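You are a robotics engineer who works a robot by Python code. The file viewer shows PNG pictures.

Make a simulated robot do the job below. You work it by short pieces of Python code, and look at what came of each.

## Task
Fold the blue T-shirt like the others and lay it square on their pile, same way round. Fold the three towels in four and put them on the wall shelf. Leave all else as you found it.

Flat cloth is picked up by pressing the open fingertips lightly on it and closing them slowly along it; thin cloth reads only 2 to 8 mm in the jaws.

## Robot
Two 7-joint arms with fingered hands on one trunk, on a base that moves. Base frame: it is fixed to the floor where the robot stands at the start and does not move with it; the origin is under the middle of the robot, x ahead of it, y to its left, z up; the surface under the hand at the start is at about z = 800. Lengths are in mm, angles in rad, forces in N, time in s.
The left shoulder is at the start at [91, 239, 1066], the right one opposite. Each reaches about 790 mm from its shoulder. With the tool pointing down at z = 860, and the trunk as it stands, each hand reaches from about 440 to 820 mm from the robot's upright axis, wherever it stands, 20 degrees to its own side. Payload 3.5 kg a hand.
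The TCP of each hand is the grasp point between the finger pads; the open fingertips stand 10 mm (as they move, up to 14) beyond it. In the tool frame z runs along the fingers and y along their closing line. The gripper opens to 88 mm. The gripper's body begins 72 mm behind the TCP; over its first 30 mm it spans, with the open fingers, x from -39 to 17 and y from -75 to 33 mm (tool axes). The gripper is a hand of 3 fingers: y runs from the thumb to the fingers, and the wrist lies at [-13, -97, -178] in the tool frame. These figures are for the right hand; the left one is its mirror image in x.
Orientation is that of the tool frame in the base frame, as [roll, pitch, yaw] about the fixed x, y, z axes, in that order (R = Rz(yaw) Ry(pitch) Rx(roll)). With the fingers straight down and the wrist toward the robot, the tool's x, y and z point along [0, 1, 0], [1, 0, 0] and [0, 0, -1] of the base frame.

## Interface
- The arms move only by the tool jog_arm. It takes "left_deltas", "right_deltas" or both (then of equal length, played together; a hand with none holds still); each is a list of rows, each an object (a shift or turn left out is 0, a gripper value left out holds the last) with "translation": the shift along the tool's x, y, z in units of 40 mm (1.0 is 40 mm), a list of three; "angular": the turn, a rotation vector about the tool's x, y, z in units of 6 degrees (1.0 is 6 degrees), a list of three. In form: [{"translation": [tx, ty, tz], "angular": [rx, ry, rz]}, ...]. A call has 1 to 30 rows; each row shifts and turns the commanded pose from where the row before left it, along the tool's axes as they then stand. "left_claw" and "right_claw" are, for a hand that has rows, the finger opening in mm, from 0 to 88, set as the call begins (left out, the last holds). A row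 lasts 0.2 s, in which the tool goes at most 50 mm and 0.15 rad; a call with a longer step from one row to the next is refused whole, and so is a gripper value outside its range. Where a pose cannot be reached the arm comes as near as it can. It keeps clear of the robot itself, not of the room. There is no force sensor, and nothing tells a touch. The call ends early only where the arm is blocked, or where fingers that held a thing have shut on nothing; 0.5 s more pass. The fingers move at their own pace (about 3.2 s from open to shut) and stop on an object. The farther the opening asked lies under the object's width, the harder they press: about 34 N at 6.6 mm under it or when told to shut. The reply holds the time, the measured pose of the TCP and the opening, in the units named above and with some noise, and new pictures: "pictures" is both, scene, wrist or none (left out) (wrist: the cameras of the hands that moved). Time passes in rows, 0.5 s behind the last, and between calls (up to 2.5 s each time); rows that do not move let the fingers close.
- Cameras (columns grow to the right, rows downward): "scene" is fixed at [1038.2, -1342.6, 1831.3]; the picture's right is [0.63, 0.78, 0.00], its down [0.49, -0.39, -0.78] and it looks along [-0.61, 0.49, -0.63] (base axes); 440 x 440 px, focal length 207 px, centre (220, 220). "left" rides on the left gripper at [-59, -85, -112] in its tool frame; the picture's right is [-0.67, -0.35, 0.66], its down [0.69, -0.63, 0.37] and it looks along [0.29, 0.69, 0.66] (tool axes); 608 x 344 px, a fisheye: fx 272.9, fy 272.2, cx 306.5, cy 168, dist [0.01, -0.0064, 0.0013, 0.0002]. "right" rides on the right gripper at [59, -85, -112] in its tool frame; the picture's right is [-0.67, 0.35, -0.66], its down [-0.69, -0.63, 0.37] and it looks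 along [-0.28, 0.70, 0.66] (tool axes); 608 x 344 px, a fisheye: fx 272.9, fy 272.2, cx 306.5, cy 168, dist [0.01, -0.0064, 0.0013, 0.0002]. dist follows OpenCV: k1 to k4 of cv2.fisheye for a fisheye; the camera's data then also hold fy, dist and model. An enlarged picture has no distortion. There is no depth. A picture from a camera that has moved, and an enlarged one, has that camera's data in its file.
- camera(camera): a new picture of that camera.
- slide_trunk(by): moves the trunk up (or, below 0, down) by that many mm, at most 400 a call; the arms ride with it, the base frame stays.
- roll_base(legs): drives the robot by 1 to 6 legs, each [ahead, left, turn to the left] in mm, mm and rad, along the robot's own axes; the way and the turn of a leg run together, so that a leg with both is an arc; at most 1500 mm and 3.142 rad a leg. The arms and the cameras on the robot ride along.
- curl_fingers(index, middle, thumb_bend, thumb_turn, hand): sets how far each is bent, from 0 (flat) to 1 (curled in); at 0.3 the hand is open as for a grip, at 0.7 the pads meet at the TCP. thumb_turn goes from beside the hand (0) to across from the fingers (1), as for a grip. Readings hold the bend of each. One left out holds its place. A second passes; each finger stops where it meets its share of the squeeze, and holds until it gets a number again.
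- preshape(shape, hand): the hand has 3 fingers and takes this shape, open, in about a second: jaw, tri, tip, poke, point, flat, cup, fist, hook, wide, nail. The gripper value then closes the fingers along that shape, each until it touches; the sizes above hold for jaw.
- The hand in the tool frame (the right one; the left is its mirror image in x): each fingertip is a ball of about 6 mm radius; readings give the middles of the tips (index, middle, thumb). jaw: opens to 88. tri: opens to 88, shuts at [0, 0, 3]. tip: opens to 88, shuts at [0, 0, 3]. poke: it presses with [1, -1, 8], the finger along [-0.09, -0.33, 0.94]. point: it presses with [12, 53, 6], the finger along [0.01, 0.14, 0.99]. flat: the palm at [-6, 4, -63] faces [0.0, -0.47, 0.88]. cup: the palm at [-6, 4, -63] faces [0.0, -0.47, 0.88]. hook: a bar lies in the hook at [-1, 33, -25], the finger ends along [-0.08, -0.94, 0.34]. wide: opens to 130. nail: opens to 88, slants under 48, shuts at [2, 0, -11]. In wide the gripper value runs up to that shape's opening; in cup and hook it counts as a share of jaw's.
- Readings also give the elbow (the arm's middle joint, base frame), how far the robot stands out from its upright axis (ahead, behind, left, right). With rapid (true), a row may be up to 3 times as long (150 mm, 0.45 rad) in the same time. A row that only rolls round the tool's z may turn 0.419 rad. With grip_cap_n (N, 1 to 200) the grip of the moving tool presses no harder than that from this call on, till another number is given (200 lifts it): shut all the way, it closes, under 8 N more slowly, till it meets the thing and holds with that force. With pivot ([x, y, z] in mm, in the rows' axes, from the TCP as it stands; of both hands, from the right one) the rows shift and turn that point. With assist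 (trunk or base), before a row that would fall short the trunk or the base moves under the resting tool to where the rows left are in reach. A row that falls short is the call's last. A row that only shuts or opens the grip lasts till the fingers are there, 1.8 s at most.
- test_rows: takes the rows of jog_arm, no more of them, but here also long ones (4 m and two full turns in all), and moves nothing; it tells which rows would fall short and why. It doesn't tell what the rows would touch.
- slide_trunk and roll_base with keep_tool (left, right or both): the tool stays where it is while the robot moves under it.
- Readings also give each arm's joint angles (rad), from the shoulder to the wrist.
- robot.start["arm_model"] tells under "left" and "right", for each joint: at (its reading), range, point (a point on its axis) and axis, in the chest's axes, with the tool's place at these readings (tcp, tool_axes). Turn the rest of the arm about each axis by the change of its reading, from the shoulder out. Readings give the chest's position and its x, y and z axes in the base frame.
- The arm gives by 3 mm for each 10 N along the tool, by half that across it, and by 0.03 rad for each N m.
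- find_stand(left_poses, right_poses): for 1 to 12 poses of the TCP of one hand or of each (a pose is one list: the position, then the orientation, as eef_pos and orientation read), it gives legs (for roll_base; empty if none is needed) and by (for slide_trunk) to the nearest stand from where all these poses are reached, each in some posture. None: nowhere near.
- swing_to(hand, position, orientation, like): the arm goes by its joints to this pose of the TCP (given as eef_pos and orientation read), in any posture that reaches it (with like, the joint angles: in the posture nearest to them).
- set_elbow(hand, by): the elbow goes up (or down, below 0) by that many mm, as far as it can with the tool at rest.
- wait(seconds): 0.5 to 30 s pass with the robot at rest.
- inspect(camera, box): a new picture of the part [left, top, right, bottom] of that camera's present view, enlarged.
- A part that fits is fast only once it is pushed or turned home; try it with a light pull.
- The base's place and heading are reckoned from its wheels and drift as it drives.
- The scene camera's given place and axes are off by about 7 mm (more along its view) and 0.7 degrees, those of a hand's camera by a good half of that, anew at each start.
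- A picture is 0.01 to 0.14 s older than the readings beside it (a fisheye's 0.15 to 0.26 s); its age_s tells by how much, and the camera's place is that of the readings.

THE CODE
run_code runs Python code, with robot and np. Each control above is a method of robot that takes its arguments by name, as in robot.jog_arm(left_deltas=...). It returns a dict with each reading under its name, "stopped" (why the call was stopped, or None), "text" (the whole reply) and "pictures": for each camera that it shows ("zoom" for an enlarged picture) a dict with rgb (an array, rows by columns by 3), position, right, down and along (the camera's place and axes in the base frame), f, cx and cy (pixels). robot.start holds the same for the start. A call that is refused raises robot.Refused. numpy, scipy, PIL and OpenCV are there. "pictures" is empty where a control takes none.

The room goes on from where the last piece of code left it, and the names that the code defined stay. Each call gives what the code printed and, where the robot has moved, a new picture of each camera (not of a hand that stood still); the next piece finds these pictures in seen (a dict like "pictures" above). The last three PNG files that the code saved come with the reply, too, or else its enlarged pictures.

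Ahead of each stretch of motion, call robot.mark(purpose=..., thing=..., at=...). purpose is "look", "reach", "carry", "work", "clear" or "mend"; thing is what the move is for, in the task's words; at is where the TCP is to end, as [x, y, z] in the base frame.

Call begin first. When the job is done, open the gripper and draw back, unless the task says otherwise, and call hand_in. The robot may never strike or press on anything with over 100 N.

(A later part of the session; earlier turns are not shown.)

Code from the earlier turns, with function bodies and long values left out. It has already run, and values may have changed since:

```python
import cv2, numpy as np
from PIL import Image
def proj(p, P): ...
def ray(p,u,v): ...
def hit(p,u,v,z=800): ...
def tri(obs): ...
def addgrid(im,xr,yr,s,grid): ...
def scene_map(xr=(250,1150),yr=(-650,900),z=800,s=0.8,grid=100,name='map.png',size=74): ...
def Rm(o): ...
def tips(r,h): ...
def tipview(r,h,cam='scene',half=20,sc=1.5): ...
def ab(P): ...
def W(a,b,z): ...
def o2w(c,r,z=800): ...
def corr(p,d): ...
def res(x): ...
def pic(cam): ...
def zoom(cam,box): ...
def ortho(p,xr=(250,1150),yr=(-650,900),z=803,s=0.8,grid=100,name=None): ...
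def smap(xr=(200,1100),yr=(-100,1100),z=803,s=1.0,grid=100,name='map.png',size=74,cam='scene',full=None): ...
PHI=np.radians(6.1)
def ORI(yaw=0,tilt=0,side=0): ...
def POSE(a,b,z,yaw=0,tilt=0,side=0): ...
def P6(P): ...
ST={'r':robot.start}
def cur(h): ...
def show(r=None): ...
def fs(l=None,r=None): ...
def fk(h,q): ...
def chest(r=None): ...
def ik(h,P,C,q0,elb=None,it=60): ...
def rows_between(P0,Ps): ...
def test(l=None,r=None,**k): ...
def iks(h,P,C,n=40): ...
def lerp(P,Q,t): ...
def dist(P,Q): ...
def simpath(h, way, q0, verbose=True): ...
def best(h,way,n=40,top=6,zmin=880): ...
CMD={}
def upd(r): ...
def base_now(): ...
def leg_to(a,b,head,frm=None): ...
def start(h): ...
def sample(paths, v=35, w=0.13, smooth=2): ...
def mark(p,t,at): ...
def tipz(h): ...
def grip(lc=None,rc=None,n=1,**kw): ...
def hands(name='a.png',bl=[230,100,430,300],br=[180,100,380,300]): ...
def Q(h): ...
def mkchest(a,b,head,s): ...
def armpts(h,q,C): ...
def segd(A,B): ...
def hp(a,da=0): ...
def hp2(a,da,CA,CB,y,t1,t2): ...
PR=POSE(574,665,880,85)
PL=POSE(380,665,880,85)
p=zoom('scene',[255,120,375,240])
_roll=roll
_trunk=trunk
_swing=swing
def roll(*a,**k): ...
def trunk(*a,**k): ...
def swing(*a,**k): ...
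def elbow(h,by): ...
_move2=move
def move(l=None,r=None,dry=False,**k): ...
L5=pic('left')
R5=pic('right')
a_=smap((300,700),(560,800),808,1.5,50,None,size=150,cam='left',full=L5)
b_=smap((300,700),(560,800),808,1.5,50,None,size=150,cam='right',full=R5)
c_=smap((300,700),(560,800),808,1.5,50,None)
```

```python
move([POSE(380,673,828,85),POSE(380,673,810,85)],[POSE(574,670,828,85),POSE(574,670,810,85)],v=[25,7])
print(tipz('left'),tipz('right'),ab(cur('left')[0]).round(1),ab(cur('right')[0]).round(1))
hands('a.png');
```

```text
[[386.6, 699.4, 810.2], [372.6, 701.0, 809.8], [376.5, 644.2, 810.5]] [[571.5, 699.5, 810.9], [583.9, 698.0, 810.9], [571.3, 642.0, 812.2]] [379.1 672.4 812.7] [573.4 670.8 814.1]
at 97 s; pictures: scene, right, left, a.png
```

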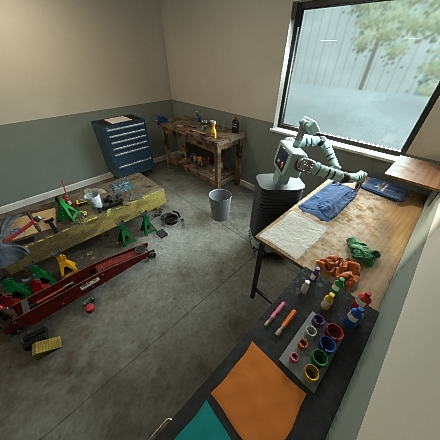

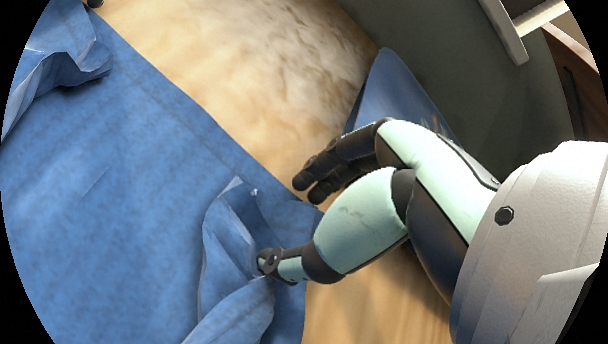

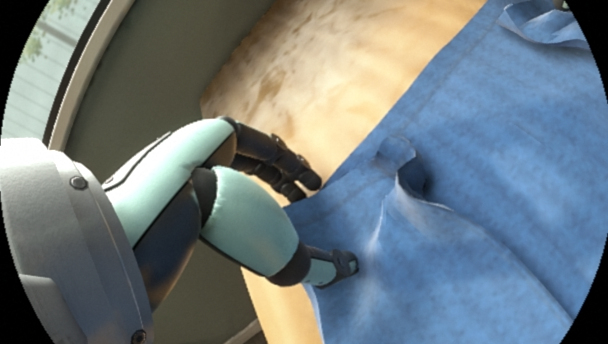

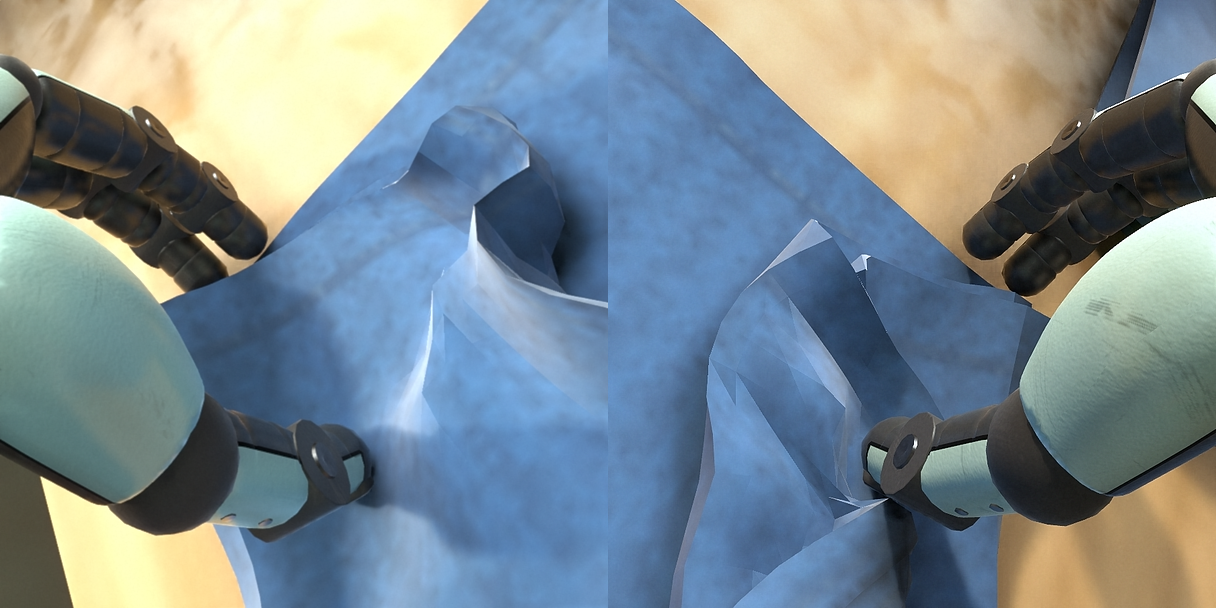

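```python
move([POSE(380,673,810,85,-5)],[POSE(574,670,810.5,85,-6)],hold=9,lc=0,rc=0)
print(tipz('left'),tipz('right'),ST['r']['left_grip_width'],ST['r']['right_grip_width'])
mark('work','blue T-shirt',POSE(564,50,835))
move([POSE(379,660,845,85,2)],[POSE(575,657,845,85,2)],v=12,hold=1)
print(ST['r']['left_grip_width'],ST['r']['right_grip_width'],ST['r']['left_bend'],ST['r']['right_bend']); hands();
p=zoom('scene',[300,160,380,240]); Image.fromarray(cv2.resize(p['rgb'],None,fx=2,fy=2,interpolation=cv2.INTER_CUBIC)).save('b.png')
```

```text
[[385.3, 672.0, 807.9], [371.3, 671.5, 808.1], [379.0, 654.2, 810.2]] [[569.2, 668.1, 811.5], [583.0, 668.0, 811.5], [571.1, 654.3, 811.7]] 2.5 4.6
0.0 0.0 [0.71, 0.72, 0.62, 1.0] [0.72, 0.73, 0.61, 1.0]
at 101 s; pictures: scene, right, left, a.png, b.png
```

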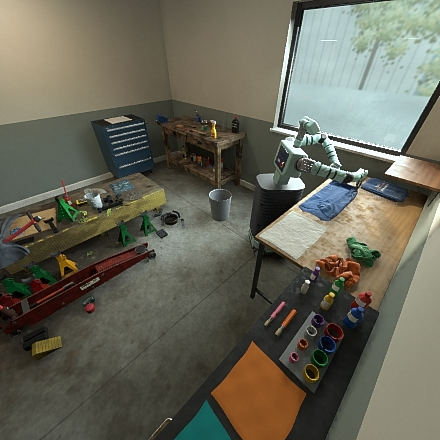

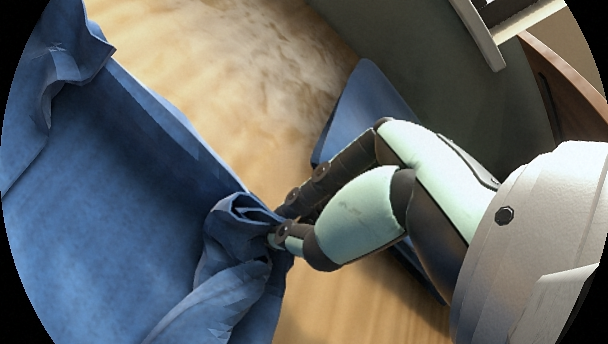

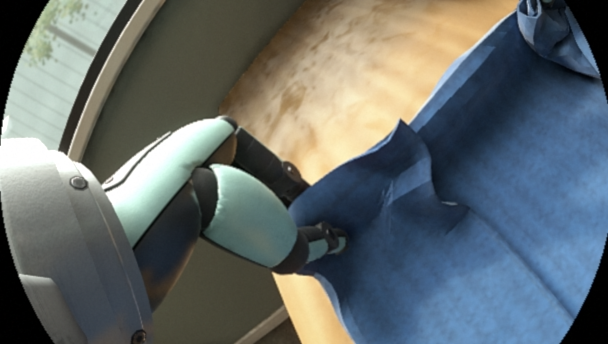

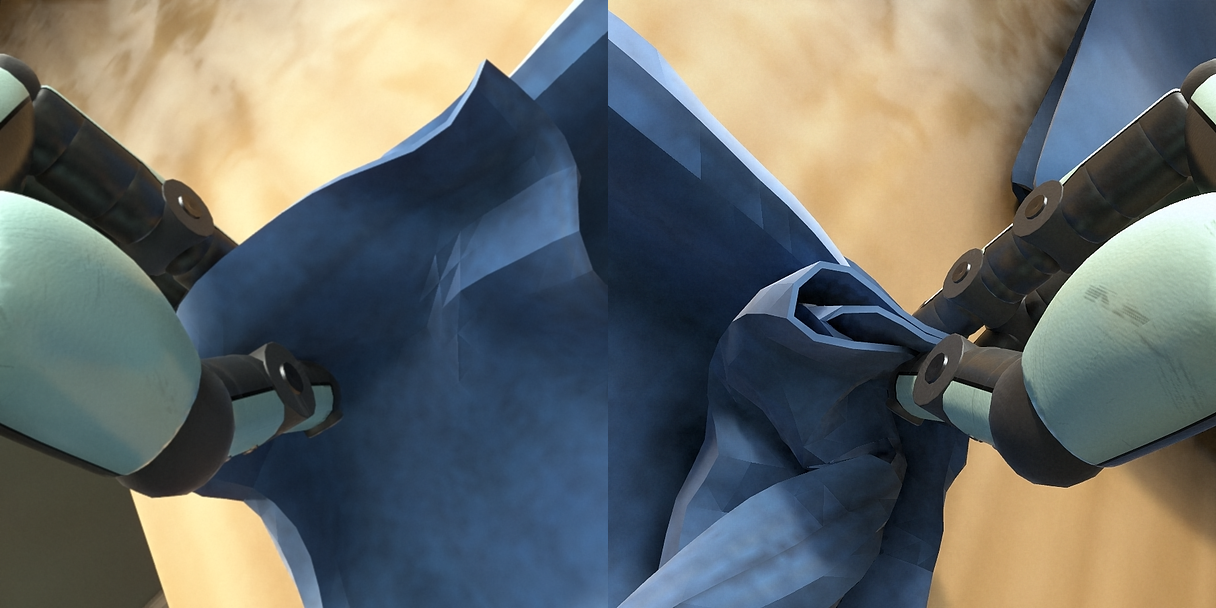

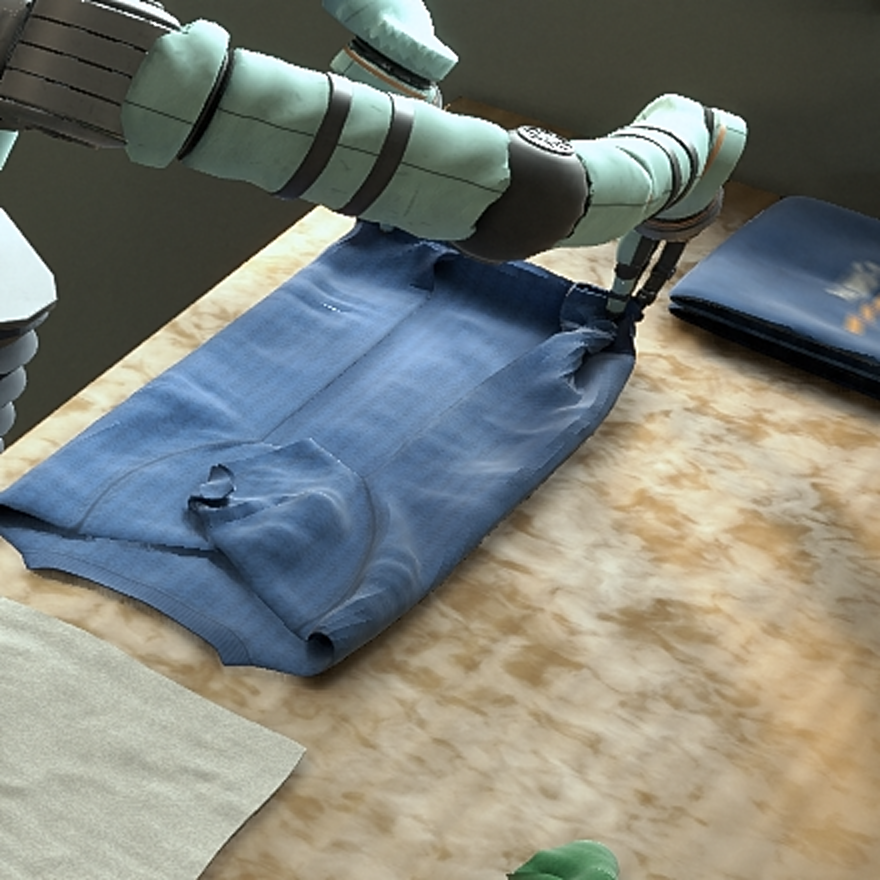

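```python
move([POSE(378,625,910,85,6),POSE(378,578,972,85,10)],[POSE(575,622,910,85,6),POSE(575,575,972,85,10)],v=28)
b0=base_now(); bb=ab([*b0[0],0])
roll((bb[0]-4,bb[1]-430,np.degrees(b0[1]-PHI))); show()
smap((200,900),(-100,800),808,1.2,name='a.png');
p=zoom('scene',[290,160,380,250]); Image.fromarray(cv2.resize(p['rgb'],None,fx=2,fy=2,interpolation=cv2.INTER_CUBIC)).save('b.png')
```

```text
left tcp [365.1 150.3 973.3] zdir [ 0.02  0.17 -0.99] ydir [0.08 0.98 0.17] w 0.0 elbow [ 128.  140. 1293.] q [2.34, 0.32, -1.93, 1.68, -2.17, 1.74, -1.31]
right tcp [562. 149. 973.] zdir [ 0.02  0.17 -0.98] ydir [0.09 0.98 0.17] w 0.0 elbow [ 565. -267. 1137.] q [1.42, 1.17, -1.14, 1.68, 1.61, -0.89, 0.53]
base [  30. -212.] 50.2 chest [  48. -194. 1123.] bow 9.9 trunk [-201.0, 254.0] t 106.7 stopped None
at 107 s; pictures: scene, right, left, a.png, b.png
```

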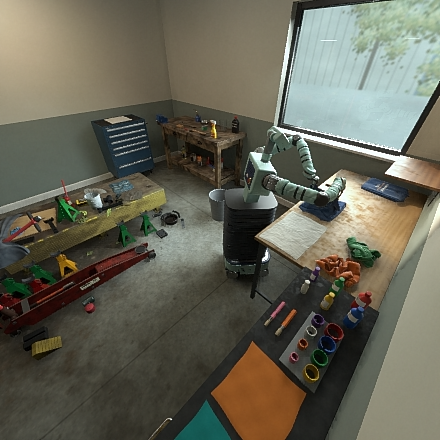

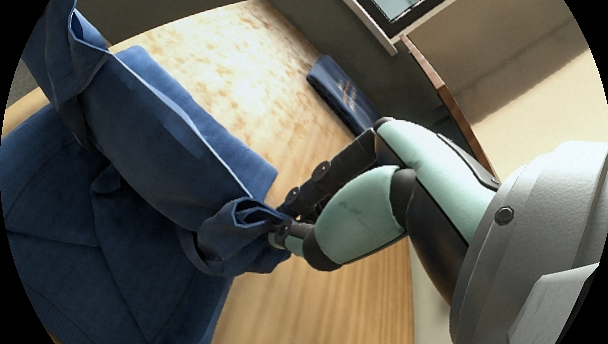

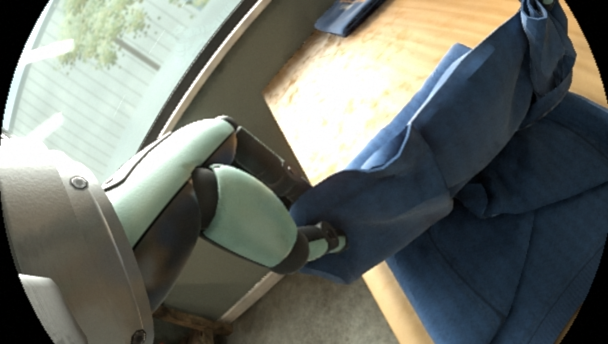

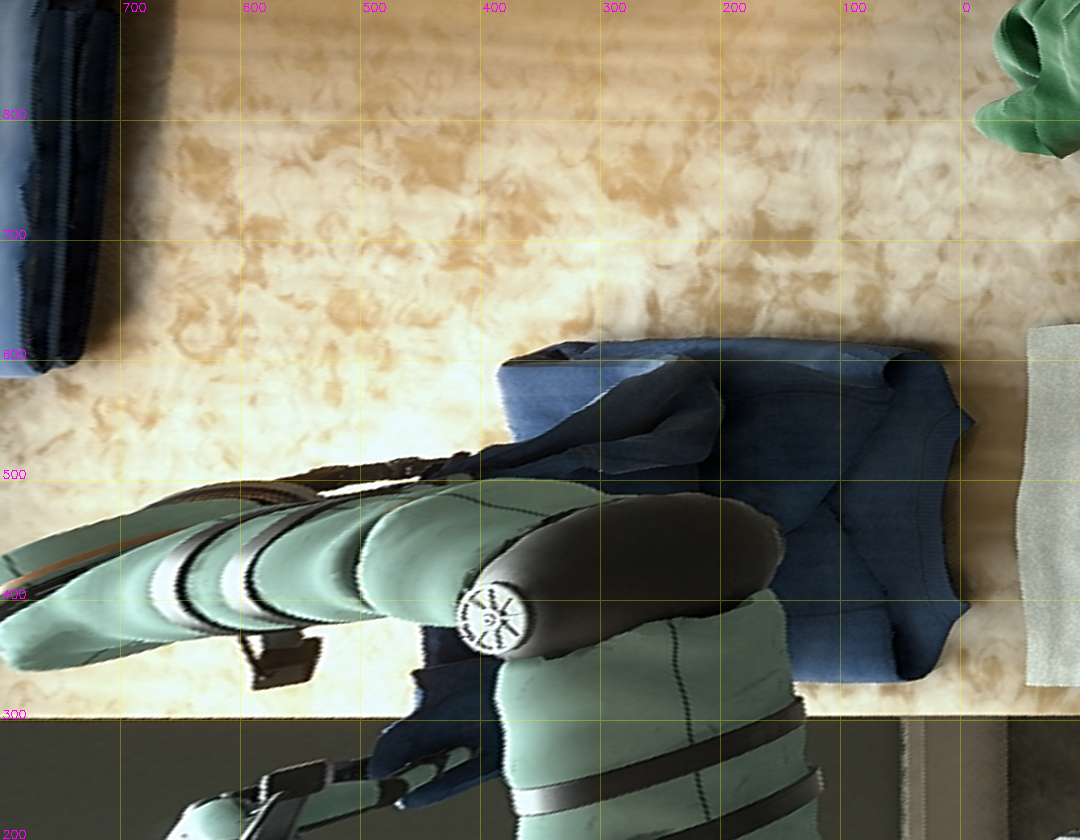

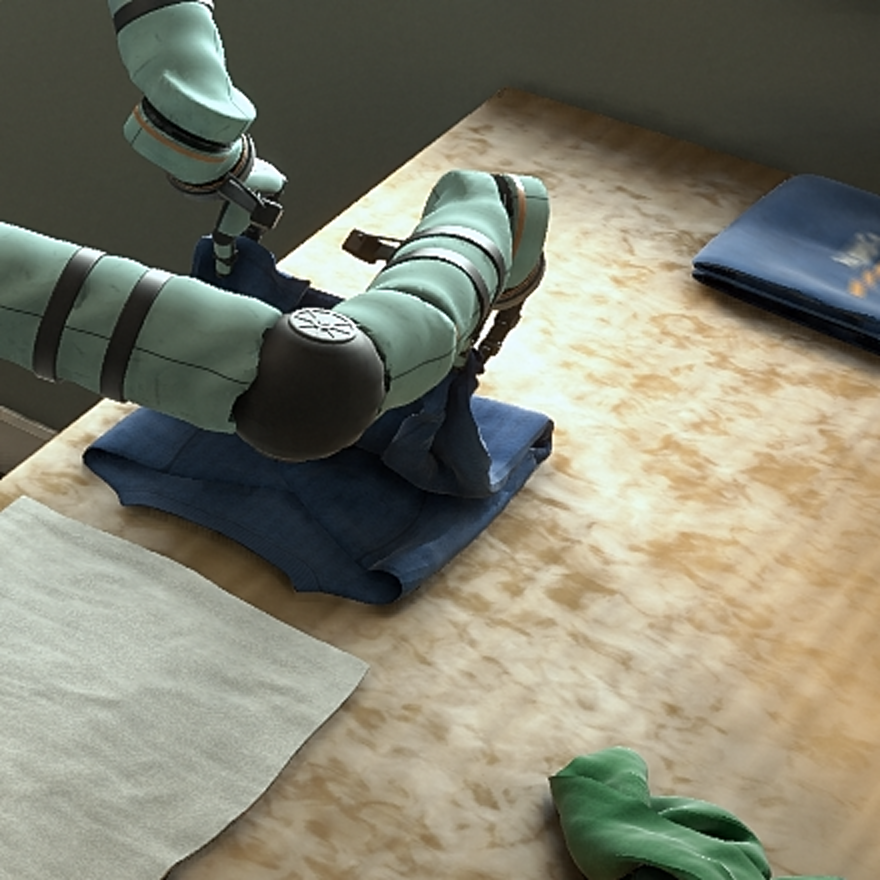

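```python
L6=pic('left'); R6=pic('right')
a_=smap((250,750),(0,850),803,0.9,50,None,size=170,cam='left',full=L6)
b_=smap((250,750),(0,850),803,0.9,50,None,size=170,cam='right',full=R6)
Image.fromarray(np.vstack([a_,b_])).save('a.png')
```

```text
at 107 s; pictures: a.png
```

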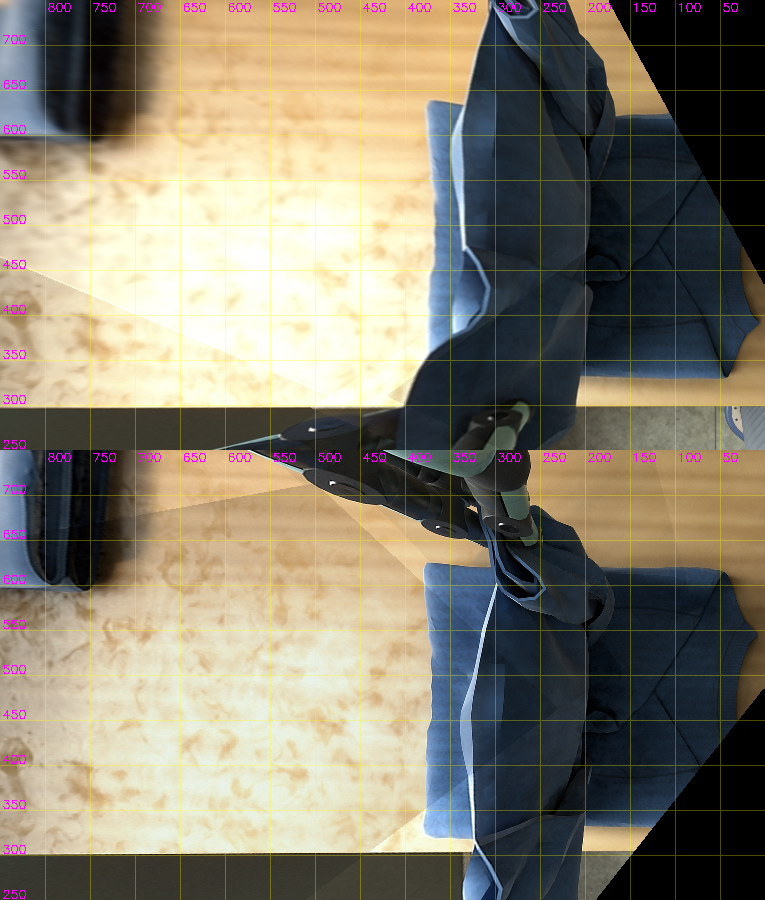

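```python
move([POSE(370,100,915,84,17),POSE(374,72,860,84,24),POSE(375,66,832,84,25)],[POSE(566,100,915,84,17),POSE(570,72,860,84,24),POSE(571,66,832,84,25)],v=[25,22,14])
show(); hands()
p=zoom('scene',[290,160,380,250]); Image.fromarray(cv2.resize(p['rgb'],None,fx=2,fy=2,interpolation=cv2.INTER_CUBIC)).save('b.png')
```

```text
8 rows: left hand would fall short: row 6, 8 (row 6: the arm would meet the robot's body; short by 21.0 mm and 0.035 rad; the last pose is in reach with the trunk moved by 100.0 mm; with assist the robot looks for a place from which the rows are in reach)

Traceback (most recent call last):
  File "code50", line 2, in <module>
    move([POSE(370,100,915,84,17),POSE(374,72,860,84,24),POSE(375,66,832,84,25)],[POSE(566,100,915,84,17),POSE(570,72,860,84,24),POSE(571,66,832,84,25)],v=[25,22,14])
    ~~~~^^^^^^^^^^^^^^^^^^^^^^^^^^^^^^^^^^^^^^^^^^^^^^^^^^^^^^^^^^^^^^^^^^^^^^^^^^^^^^^^^^^^^^^^^^^^^^^^^^^^^^^^^^^^^^^^^^^^^^^^^^^^^^^^^^^^^^^^^^^^^^^^^^^^^^^^^^^^^^
  File "code45", line 13, in move
    return _move2(l,r,dry=dry,**k)
  File "code38", line 8, in move
    if not ok: print(b.getvalue()); raise RuntimeError('not in reach; nothing moved')
                                    ^^^^^^^^^^^^^^^^^^^^^^^^^^^^^^^^^^^^^^^^^^^^^^^^^
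RuntimeError: not in reach; nothing moved
at 107 s; pictures: scene
```

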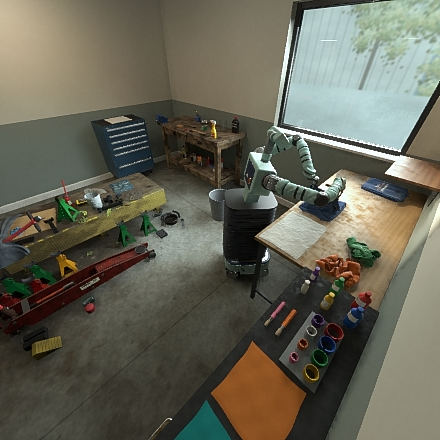

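```python
roll((30,-300,48),keep_tool='both')
move([POSE(370,100,915,84,17),POSE(374,72,860,84,24),POSE(375,66,832,84,25)],[POSE(566,100,915,84,17),POSE(570,72,860,84,24),POSE(571,66,832,84,25)],v=[25,22,14])
show(); hands()
p=zoom('scene',[290,160,380,250]); Image.fromarray(cv2.resize(p['rgb'],None,fx=2,fy=2,interpolation=cv2.INTER_CUBIC)).save('b.png')
```

```text
left tcp [375.7  66.2 831.7] zdir [ 0.04  0.42 -0.91] ydir [0.09 0.9  0.42] w 0.0 elbow [ 194.   25. 1169.] q [2.02, 0.01, -2.13, 1.5, -2.56, 1.92, -1.12]
right tcp [571.5  65.9 832.3] zdir [ 0.05  0.42 -0.91] ydir [0.09 0.9  0.42] w 0.0 elbow [ 541. -379. 1019.] q [1.0, 0.97, -1.03, 1.55, 0.96, -0.37, 0.5]
base [  31. -296.] 48.1 chest [  47. -281. 1123.] bow 9.9 trunk [-201.0, 254.0] t 112.6 stopped None
at 113 s; pictures: scene, right, left, a.png, b.png
```

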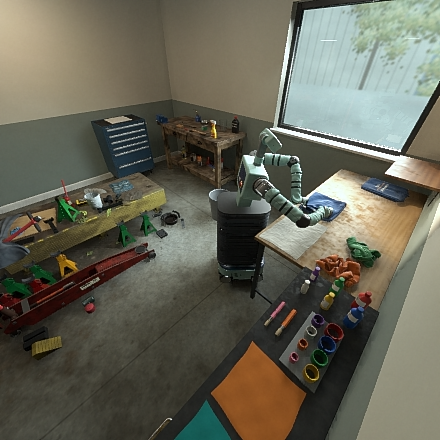

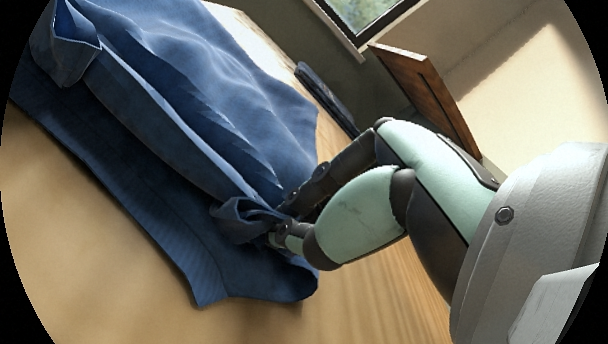

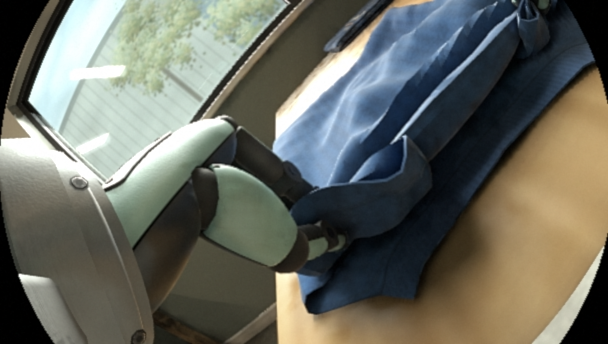

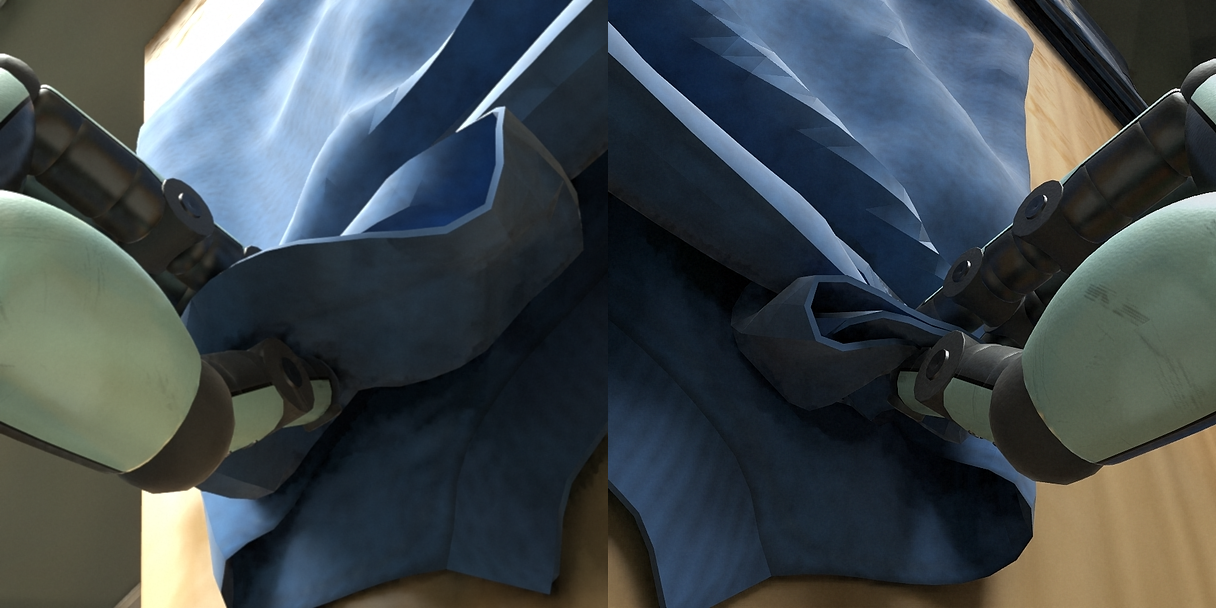

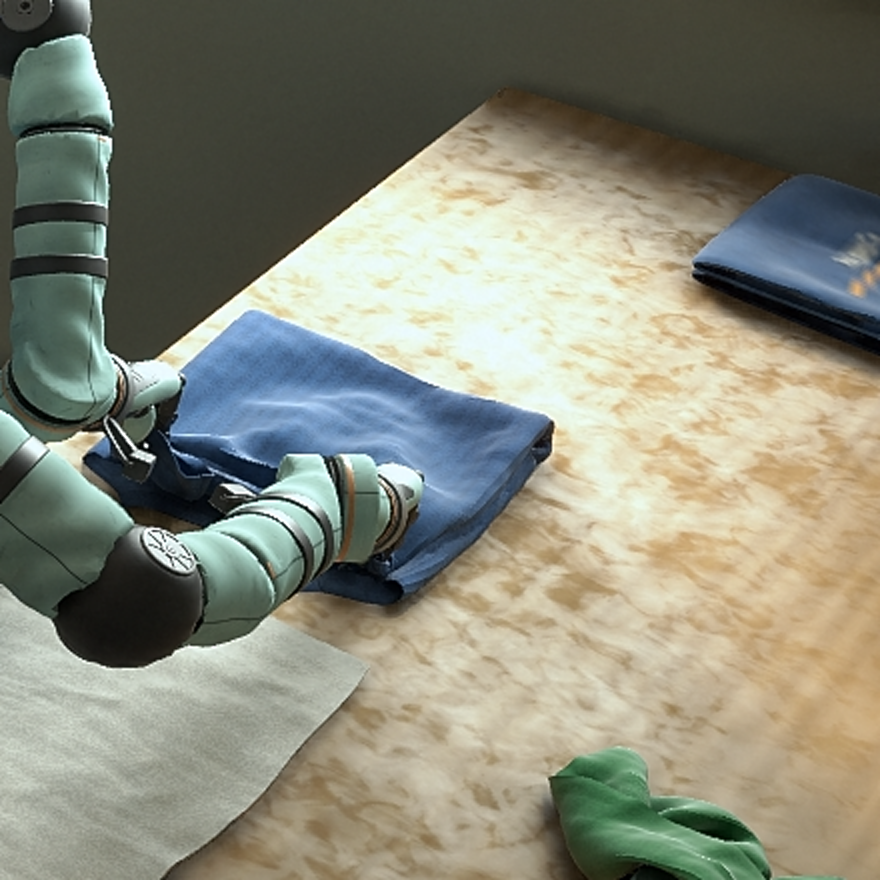

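```python
L7=pic('left'); R7=pic('right')
print('L',[ab(hit(L7,u,v,804))[:2].round().tolist() for u,v in [(416,298),(380,295),(345,304),(312,314)]])
print('R',[ab(hit(R7,u,v,804))[:2].round().tolist() for u,v in [(200,307),(231,297),(265,301),(298,302),(318,285)]])
print(tipz('left'),tipz('right'))
smap((250,700),(-100,450),820,1.6,50,name='a.png');
```

```text
L [[393.0, 4.0], [379.0, 19.0], [359.0, 29.0], [336.0, 38.0]]
R [[544.0, 6.0], [558.0, 19.0], [578.0, 27.0], [603.0, 38.0], [623.0, 62.0]]
[[381.1, 67.9, 830.0], [367.4, 67.7, 827.7], [374.8, 54.5, 824.5]] [[566.7, 66.3, 829.9], [580.0, 60.8, 827.6], [568.1, 55.2, 824.8]]
at 113 s; pictures: a.png
```

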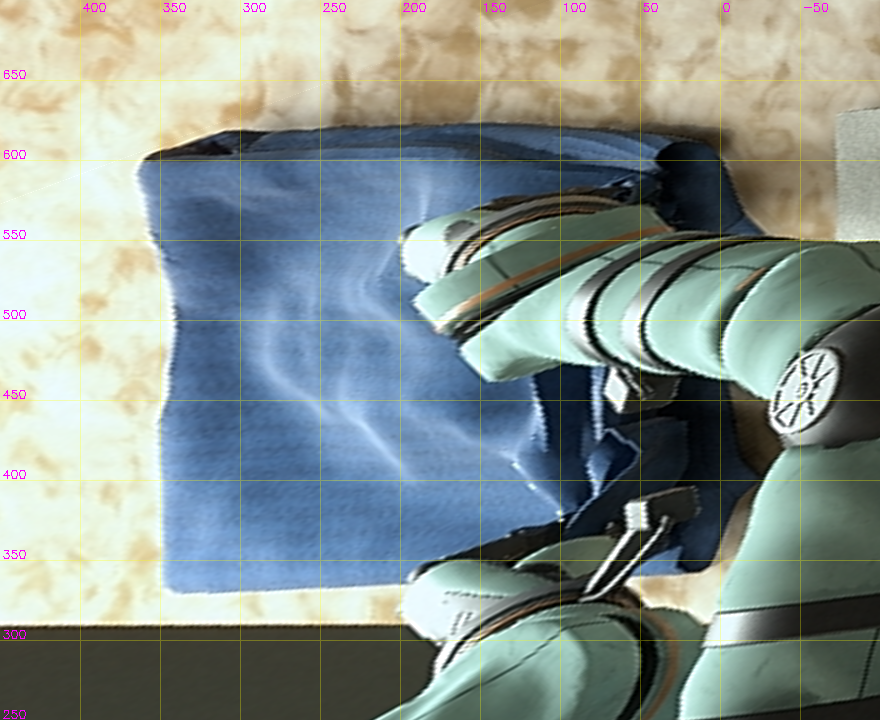

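```python
mark('reach','blue T-shirt',POSE(568,42,812))
move([POSE(375,58,832,86,23)],[POSE(570,58,832,86,23)],v=8)
move([POSE(374,42,836,90,10)],[POSE(568,42,836,90,10)],v=3,hold=2,lc=48,rc=48)
hands('a.png'); print(tipz('left'),tipz('right'))
```

```text
[[379.3, 72.7, 837.1], [365.4, 72.8, 839.4], [374.6, 11.9, 829.0]] [[562.4, 70.1, 837.8], [577.4, 70.9, 838.2], [568.3, 10.7, 827.2]]
at 116 s; pictures: scene, right, left, a.png
```

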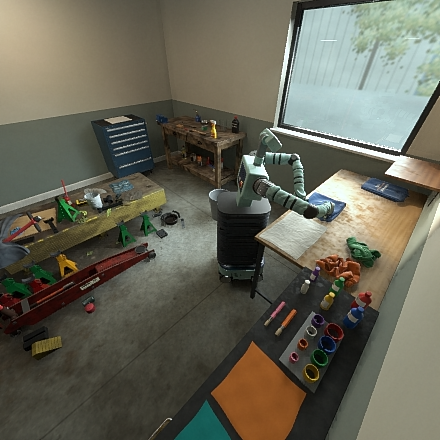

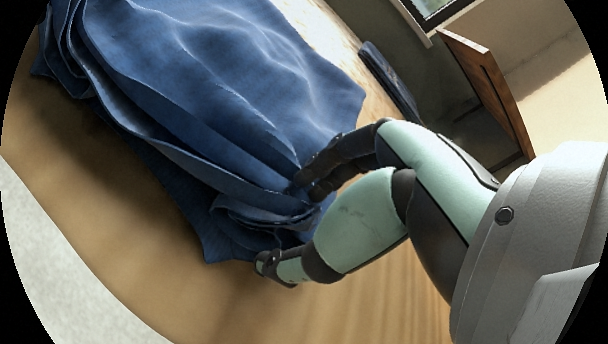

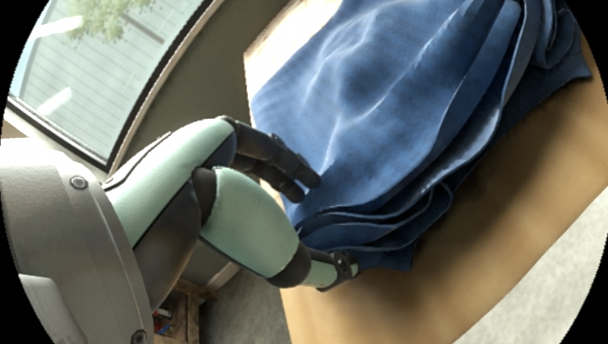

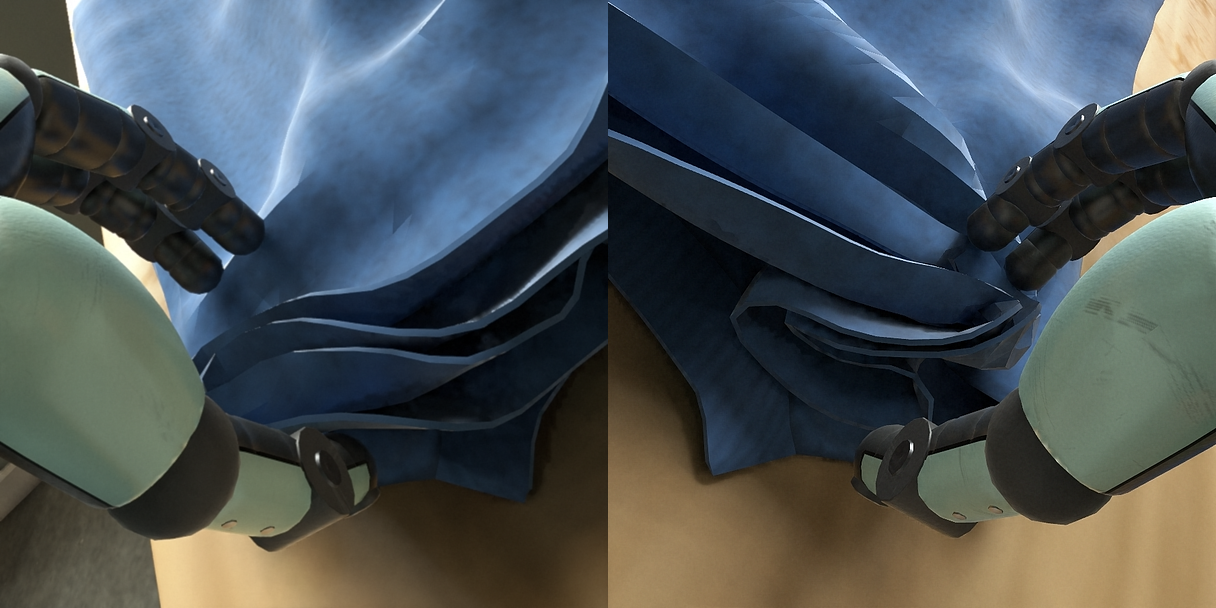

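```python
move([POSE(374,39,812.5,90,10)],[POSE(568,39,812.5,90,10)],v=6,lc=42,rc=42)
print(tipz('left'),tipz('right'),ab(cur('left')[0]).round(1),ab(cur('right')[0]).round(1))
hands('a.png');
```

```text
[[378.8, 52.0, 813.0], [365.3, 57.6, 814.1], [373.5, 28.6, 810.5]] [[562.8, 66.0, 816.0], [577.0, 64.9, 816.3], [568.1, 11.7, 807.9]] [374.   39.2 813.3] [567.9  38.2 814.8]
at 118 s; pictures: scene, right, left, a.png
```

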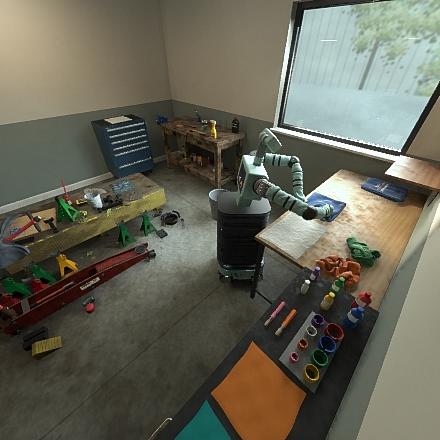

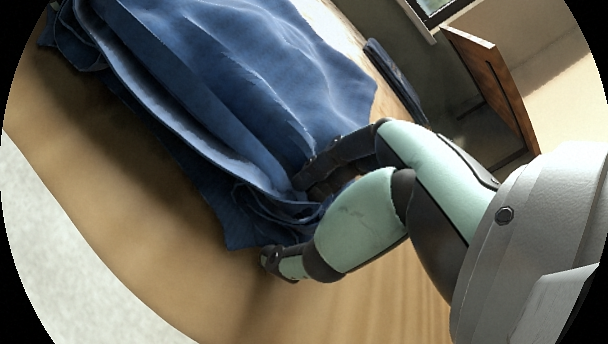

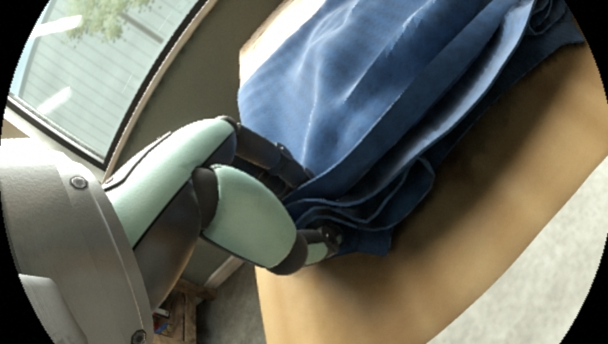

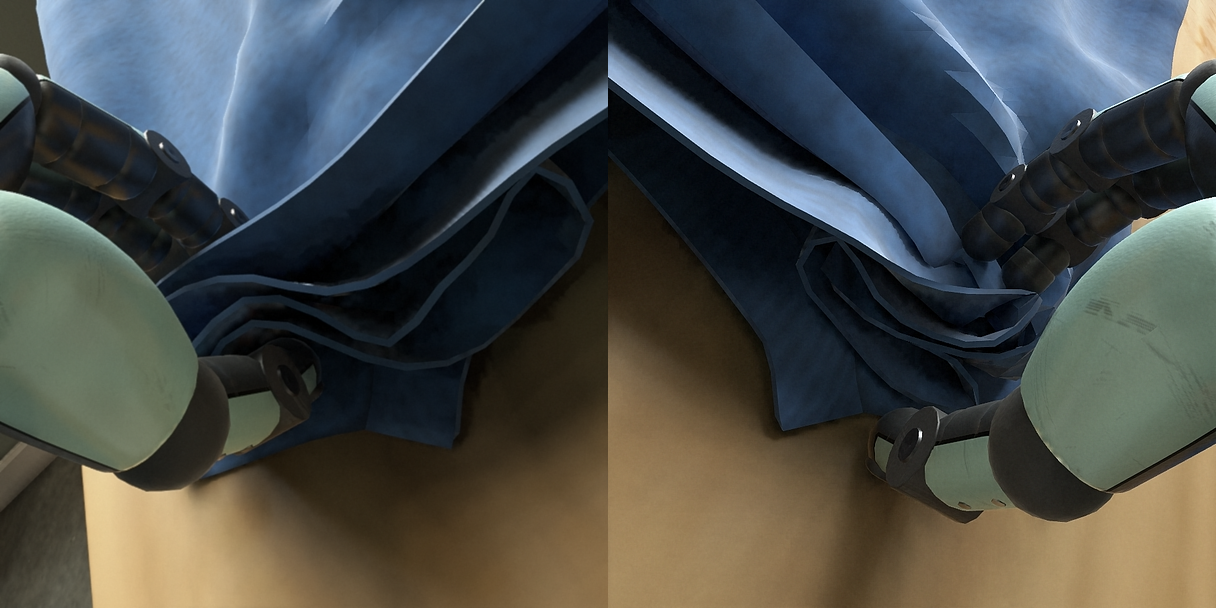

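```python
print(ST['r']['left_grip_width'],ST['r']['left_bend'],ST['r']['right_grip_width'])
mark('mend','blue T-shirt',POSE(374,37,812))
move(l=[POSE(374,37,824,90,10)],v=4,hold=3,lc=46)
print(tipz('left'),ST['r']['left_grip_width'])
move(l=[POSE(374,38,812,90,11)],v=6)
print(tipz('left'),ST['r']['left_grip_width'],ab(cur('left')[0]).round(1))
hands('a.png');
```

```text
22.8 [0.65, 0.6, 0.61, 1.0] 41.5
[[380.3, 66.4, 824.8], [365.4, 66.6, 824.7], [374.3, 8.6, 816.5]] 45.8
[[380.5, 66.1, 817.0], [365.6, 66.2, 816.9], [375.4, 8.8, 808.5]] 45.4 [374.6  37.  815.7]
at 121 s; pictures: scene, left, a.png
```

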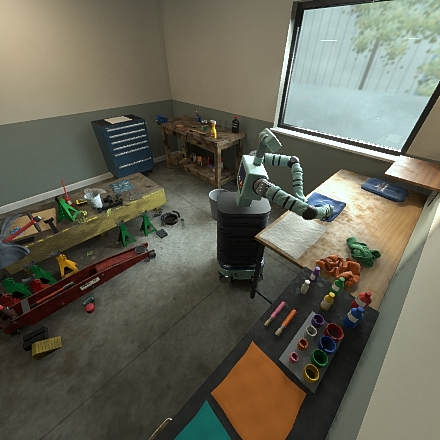

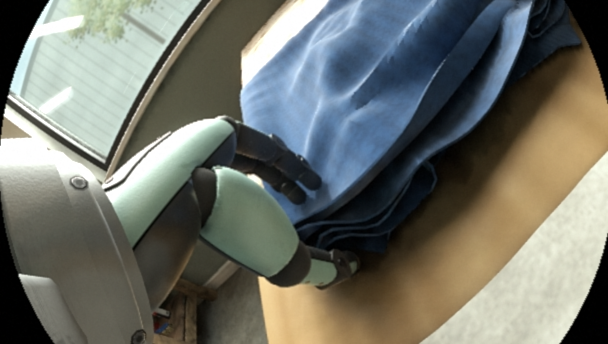

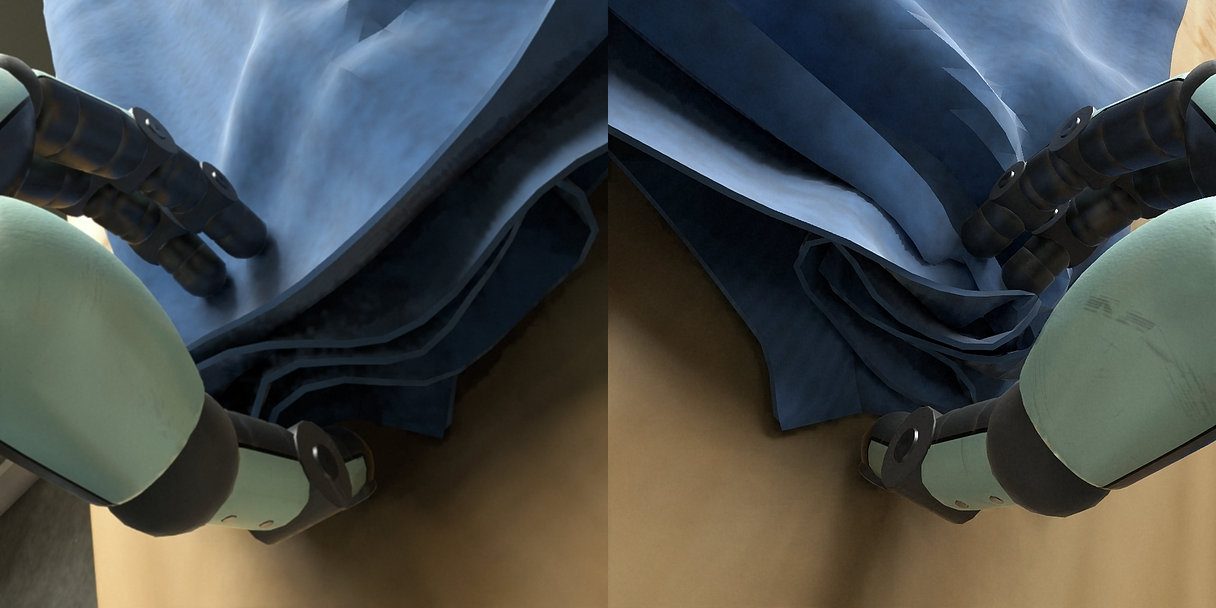

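```python
mark('reach','blue T-shirt',POSE(568,39,812))
grip(0,0); 
print(tipz('left'),tipz('right'),ST['r']['left_grip_width'],ST['r']['right_grip_width'])
hands('b.png')
mark('carry','blue T-shirt',POSE(905,770,850))
move([POSE(374,46,850,90,10)],[POSE(568,46,850,90,10)],v=12,hold=2)
print(tipz('left'),tipz('right'),ST['r']['left_grip_width'],ST['r']['right_grip_width'])
hands('a.png');
```

```text
[[381.7, 40.4, 811.4], [363.8, 40.7, 814.4], [374.3, 32.0, 810.5]] [[563.0, 44.3, 812.5], [578.2, 45.0, 813.9], [566.8, 30.9, 811.6]] 0.0 0.0
[[381.1, 48.1, 847.5], [365.4, 50.1, 849.2], [373.7, 39.7, 846.9]] [[563.3, 50.4, 846.3], [578.1, 51.5, 846.6], [568.2, 37.2, 846.2]] 0.0 0.0
at 126 s; pictures: scene, right, left, b.png, a.png
```

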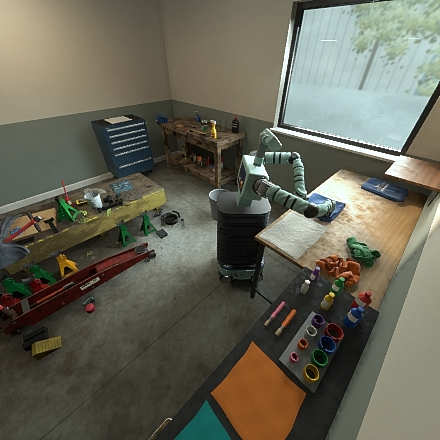

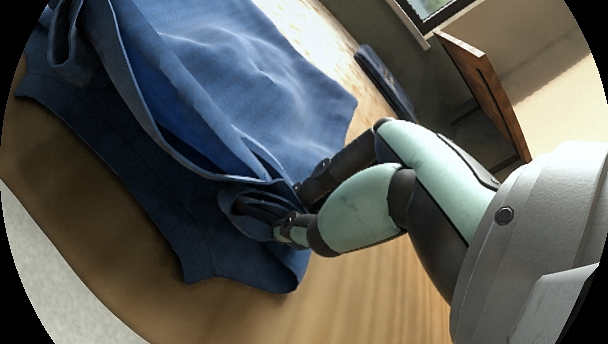

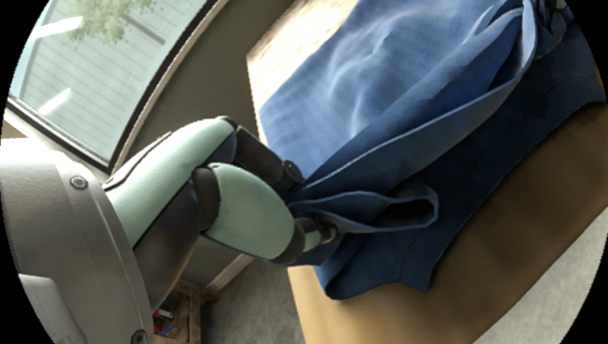

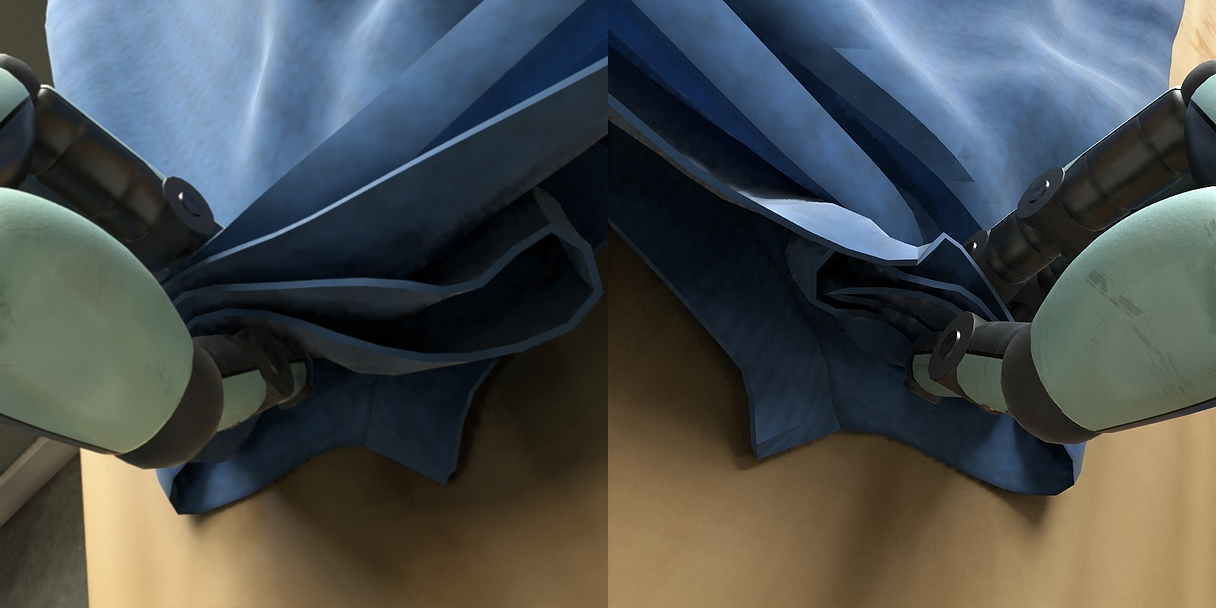

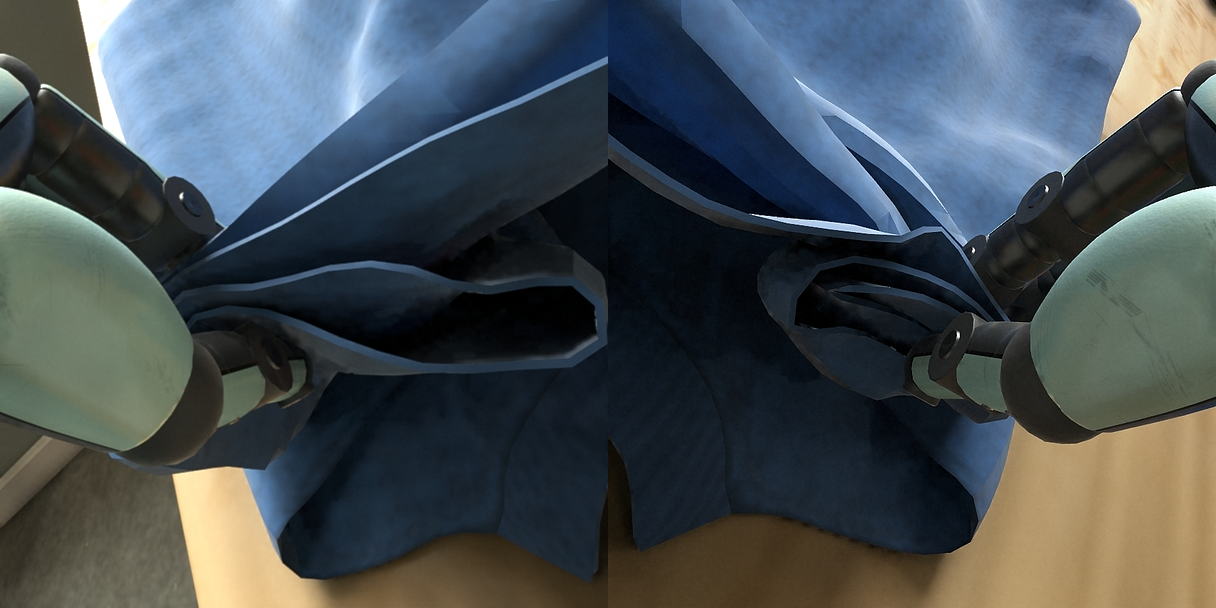

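```python
mark('mend','blue T-shirt',POSE(568,41,821))
move([POSE(374,55,830,90,22)],[POSE(568,55,830,90,22)],v=12)
move([POSE(374,40,834,90,24)],[POSE(568,40,834,90,24)],v=2.5,hold=3,lc=56,rc=56)
move([POSE(374,40,821.5,90,24)],[POSE(568,40,821.5,90,24)],v=6)
print(tipz('left'),tipz('right'),ab(cur('left')[0]).round(1),ab(cur('right')[0]).round(1),ST['r']['left_grip_width'],ST['r']['right_grip_width'])
hands('a.png',[230,120,430,320],[180,120,380,320]);
```

```text
[[378.8, 71.1, 834.7], [365.2, 71.6, 835.1], [374.1, 10.3, 808.6]] [[562.8, 70.9, 834.9], [576.7, 72.5, 835.5], [568.3, 9.5, 808.4]] [374.2  39.3 823.7] [567.7  38.8 823.5] 53.9 55.0
at 131 s; pictures: scene, right, left, a.png
```

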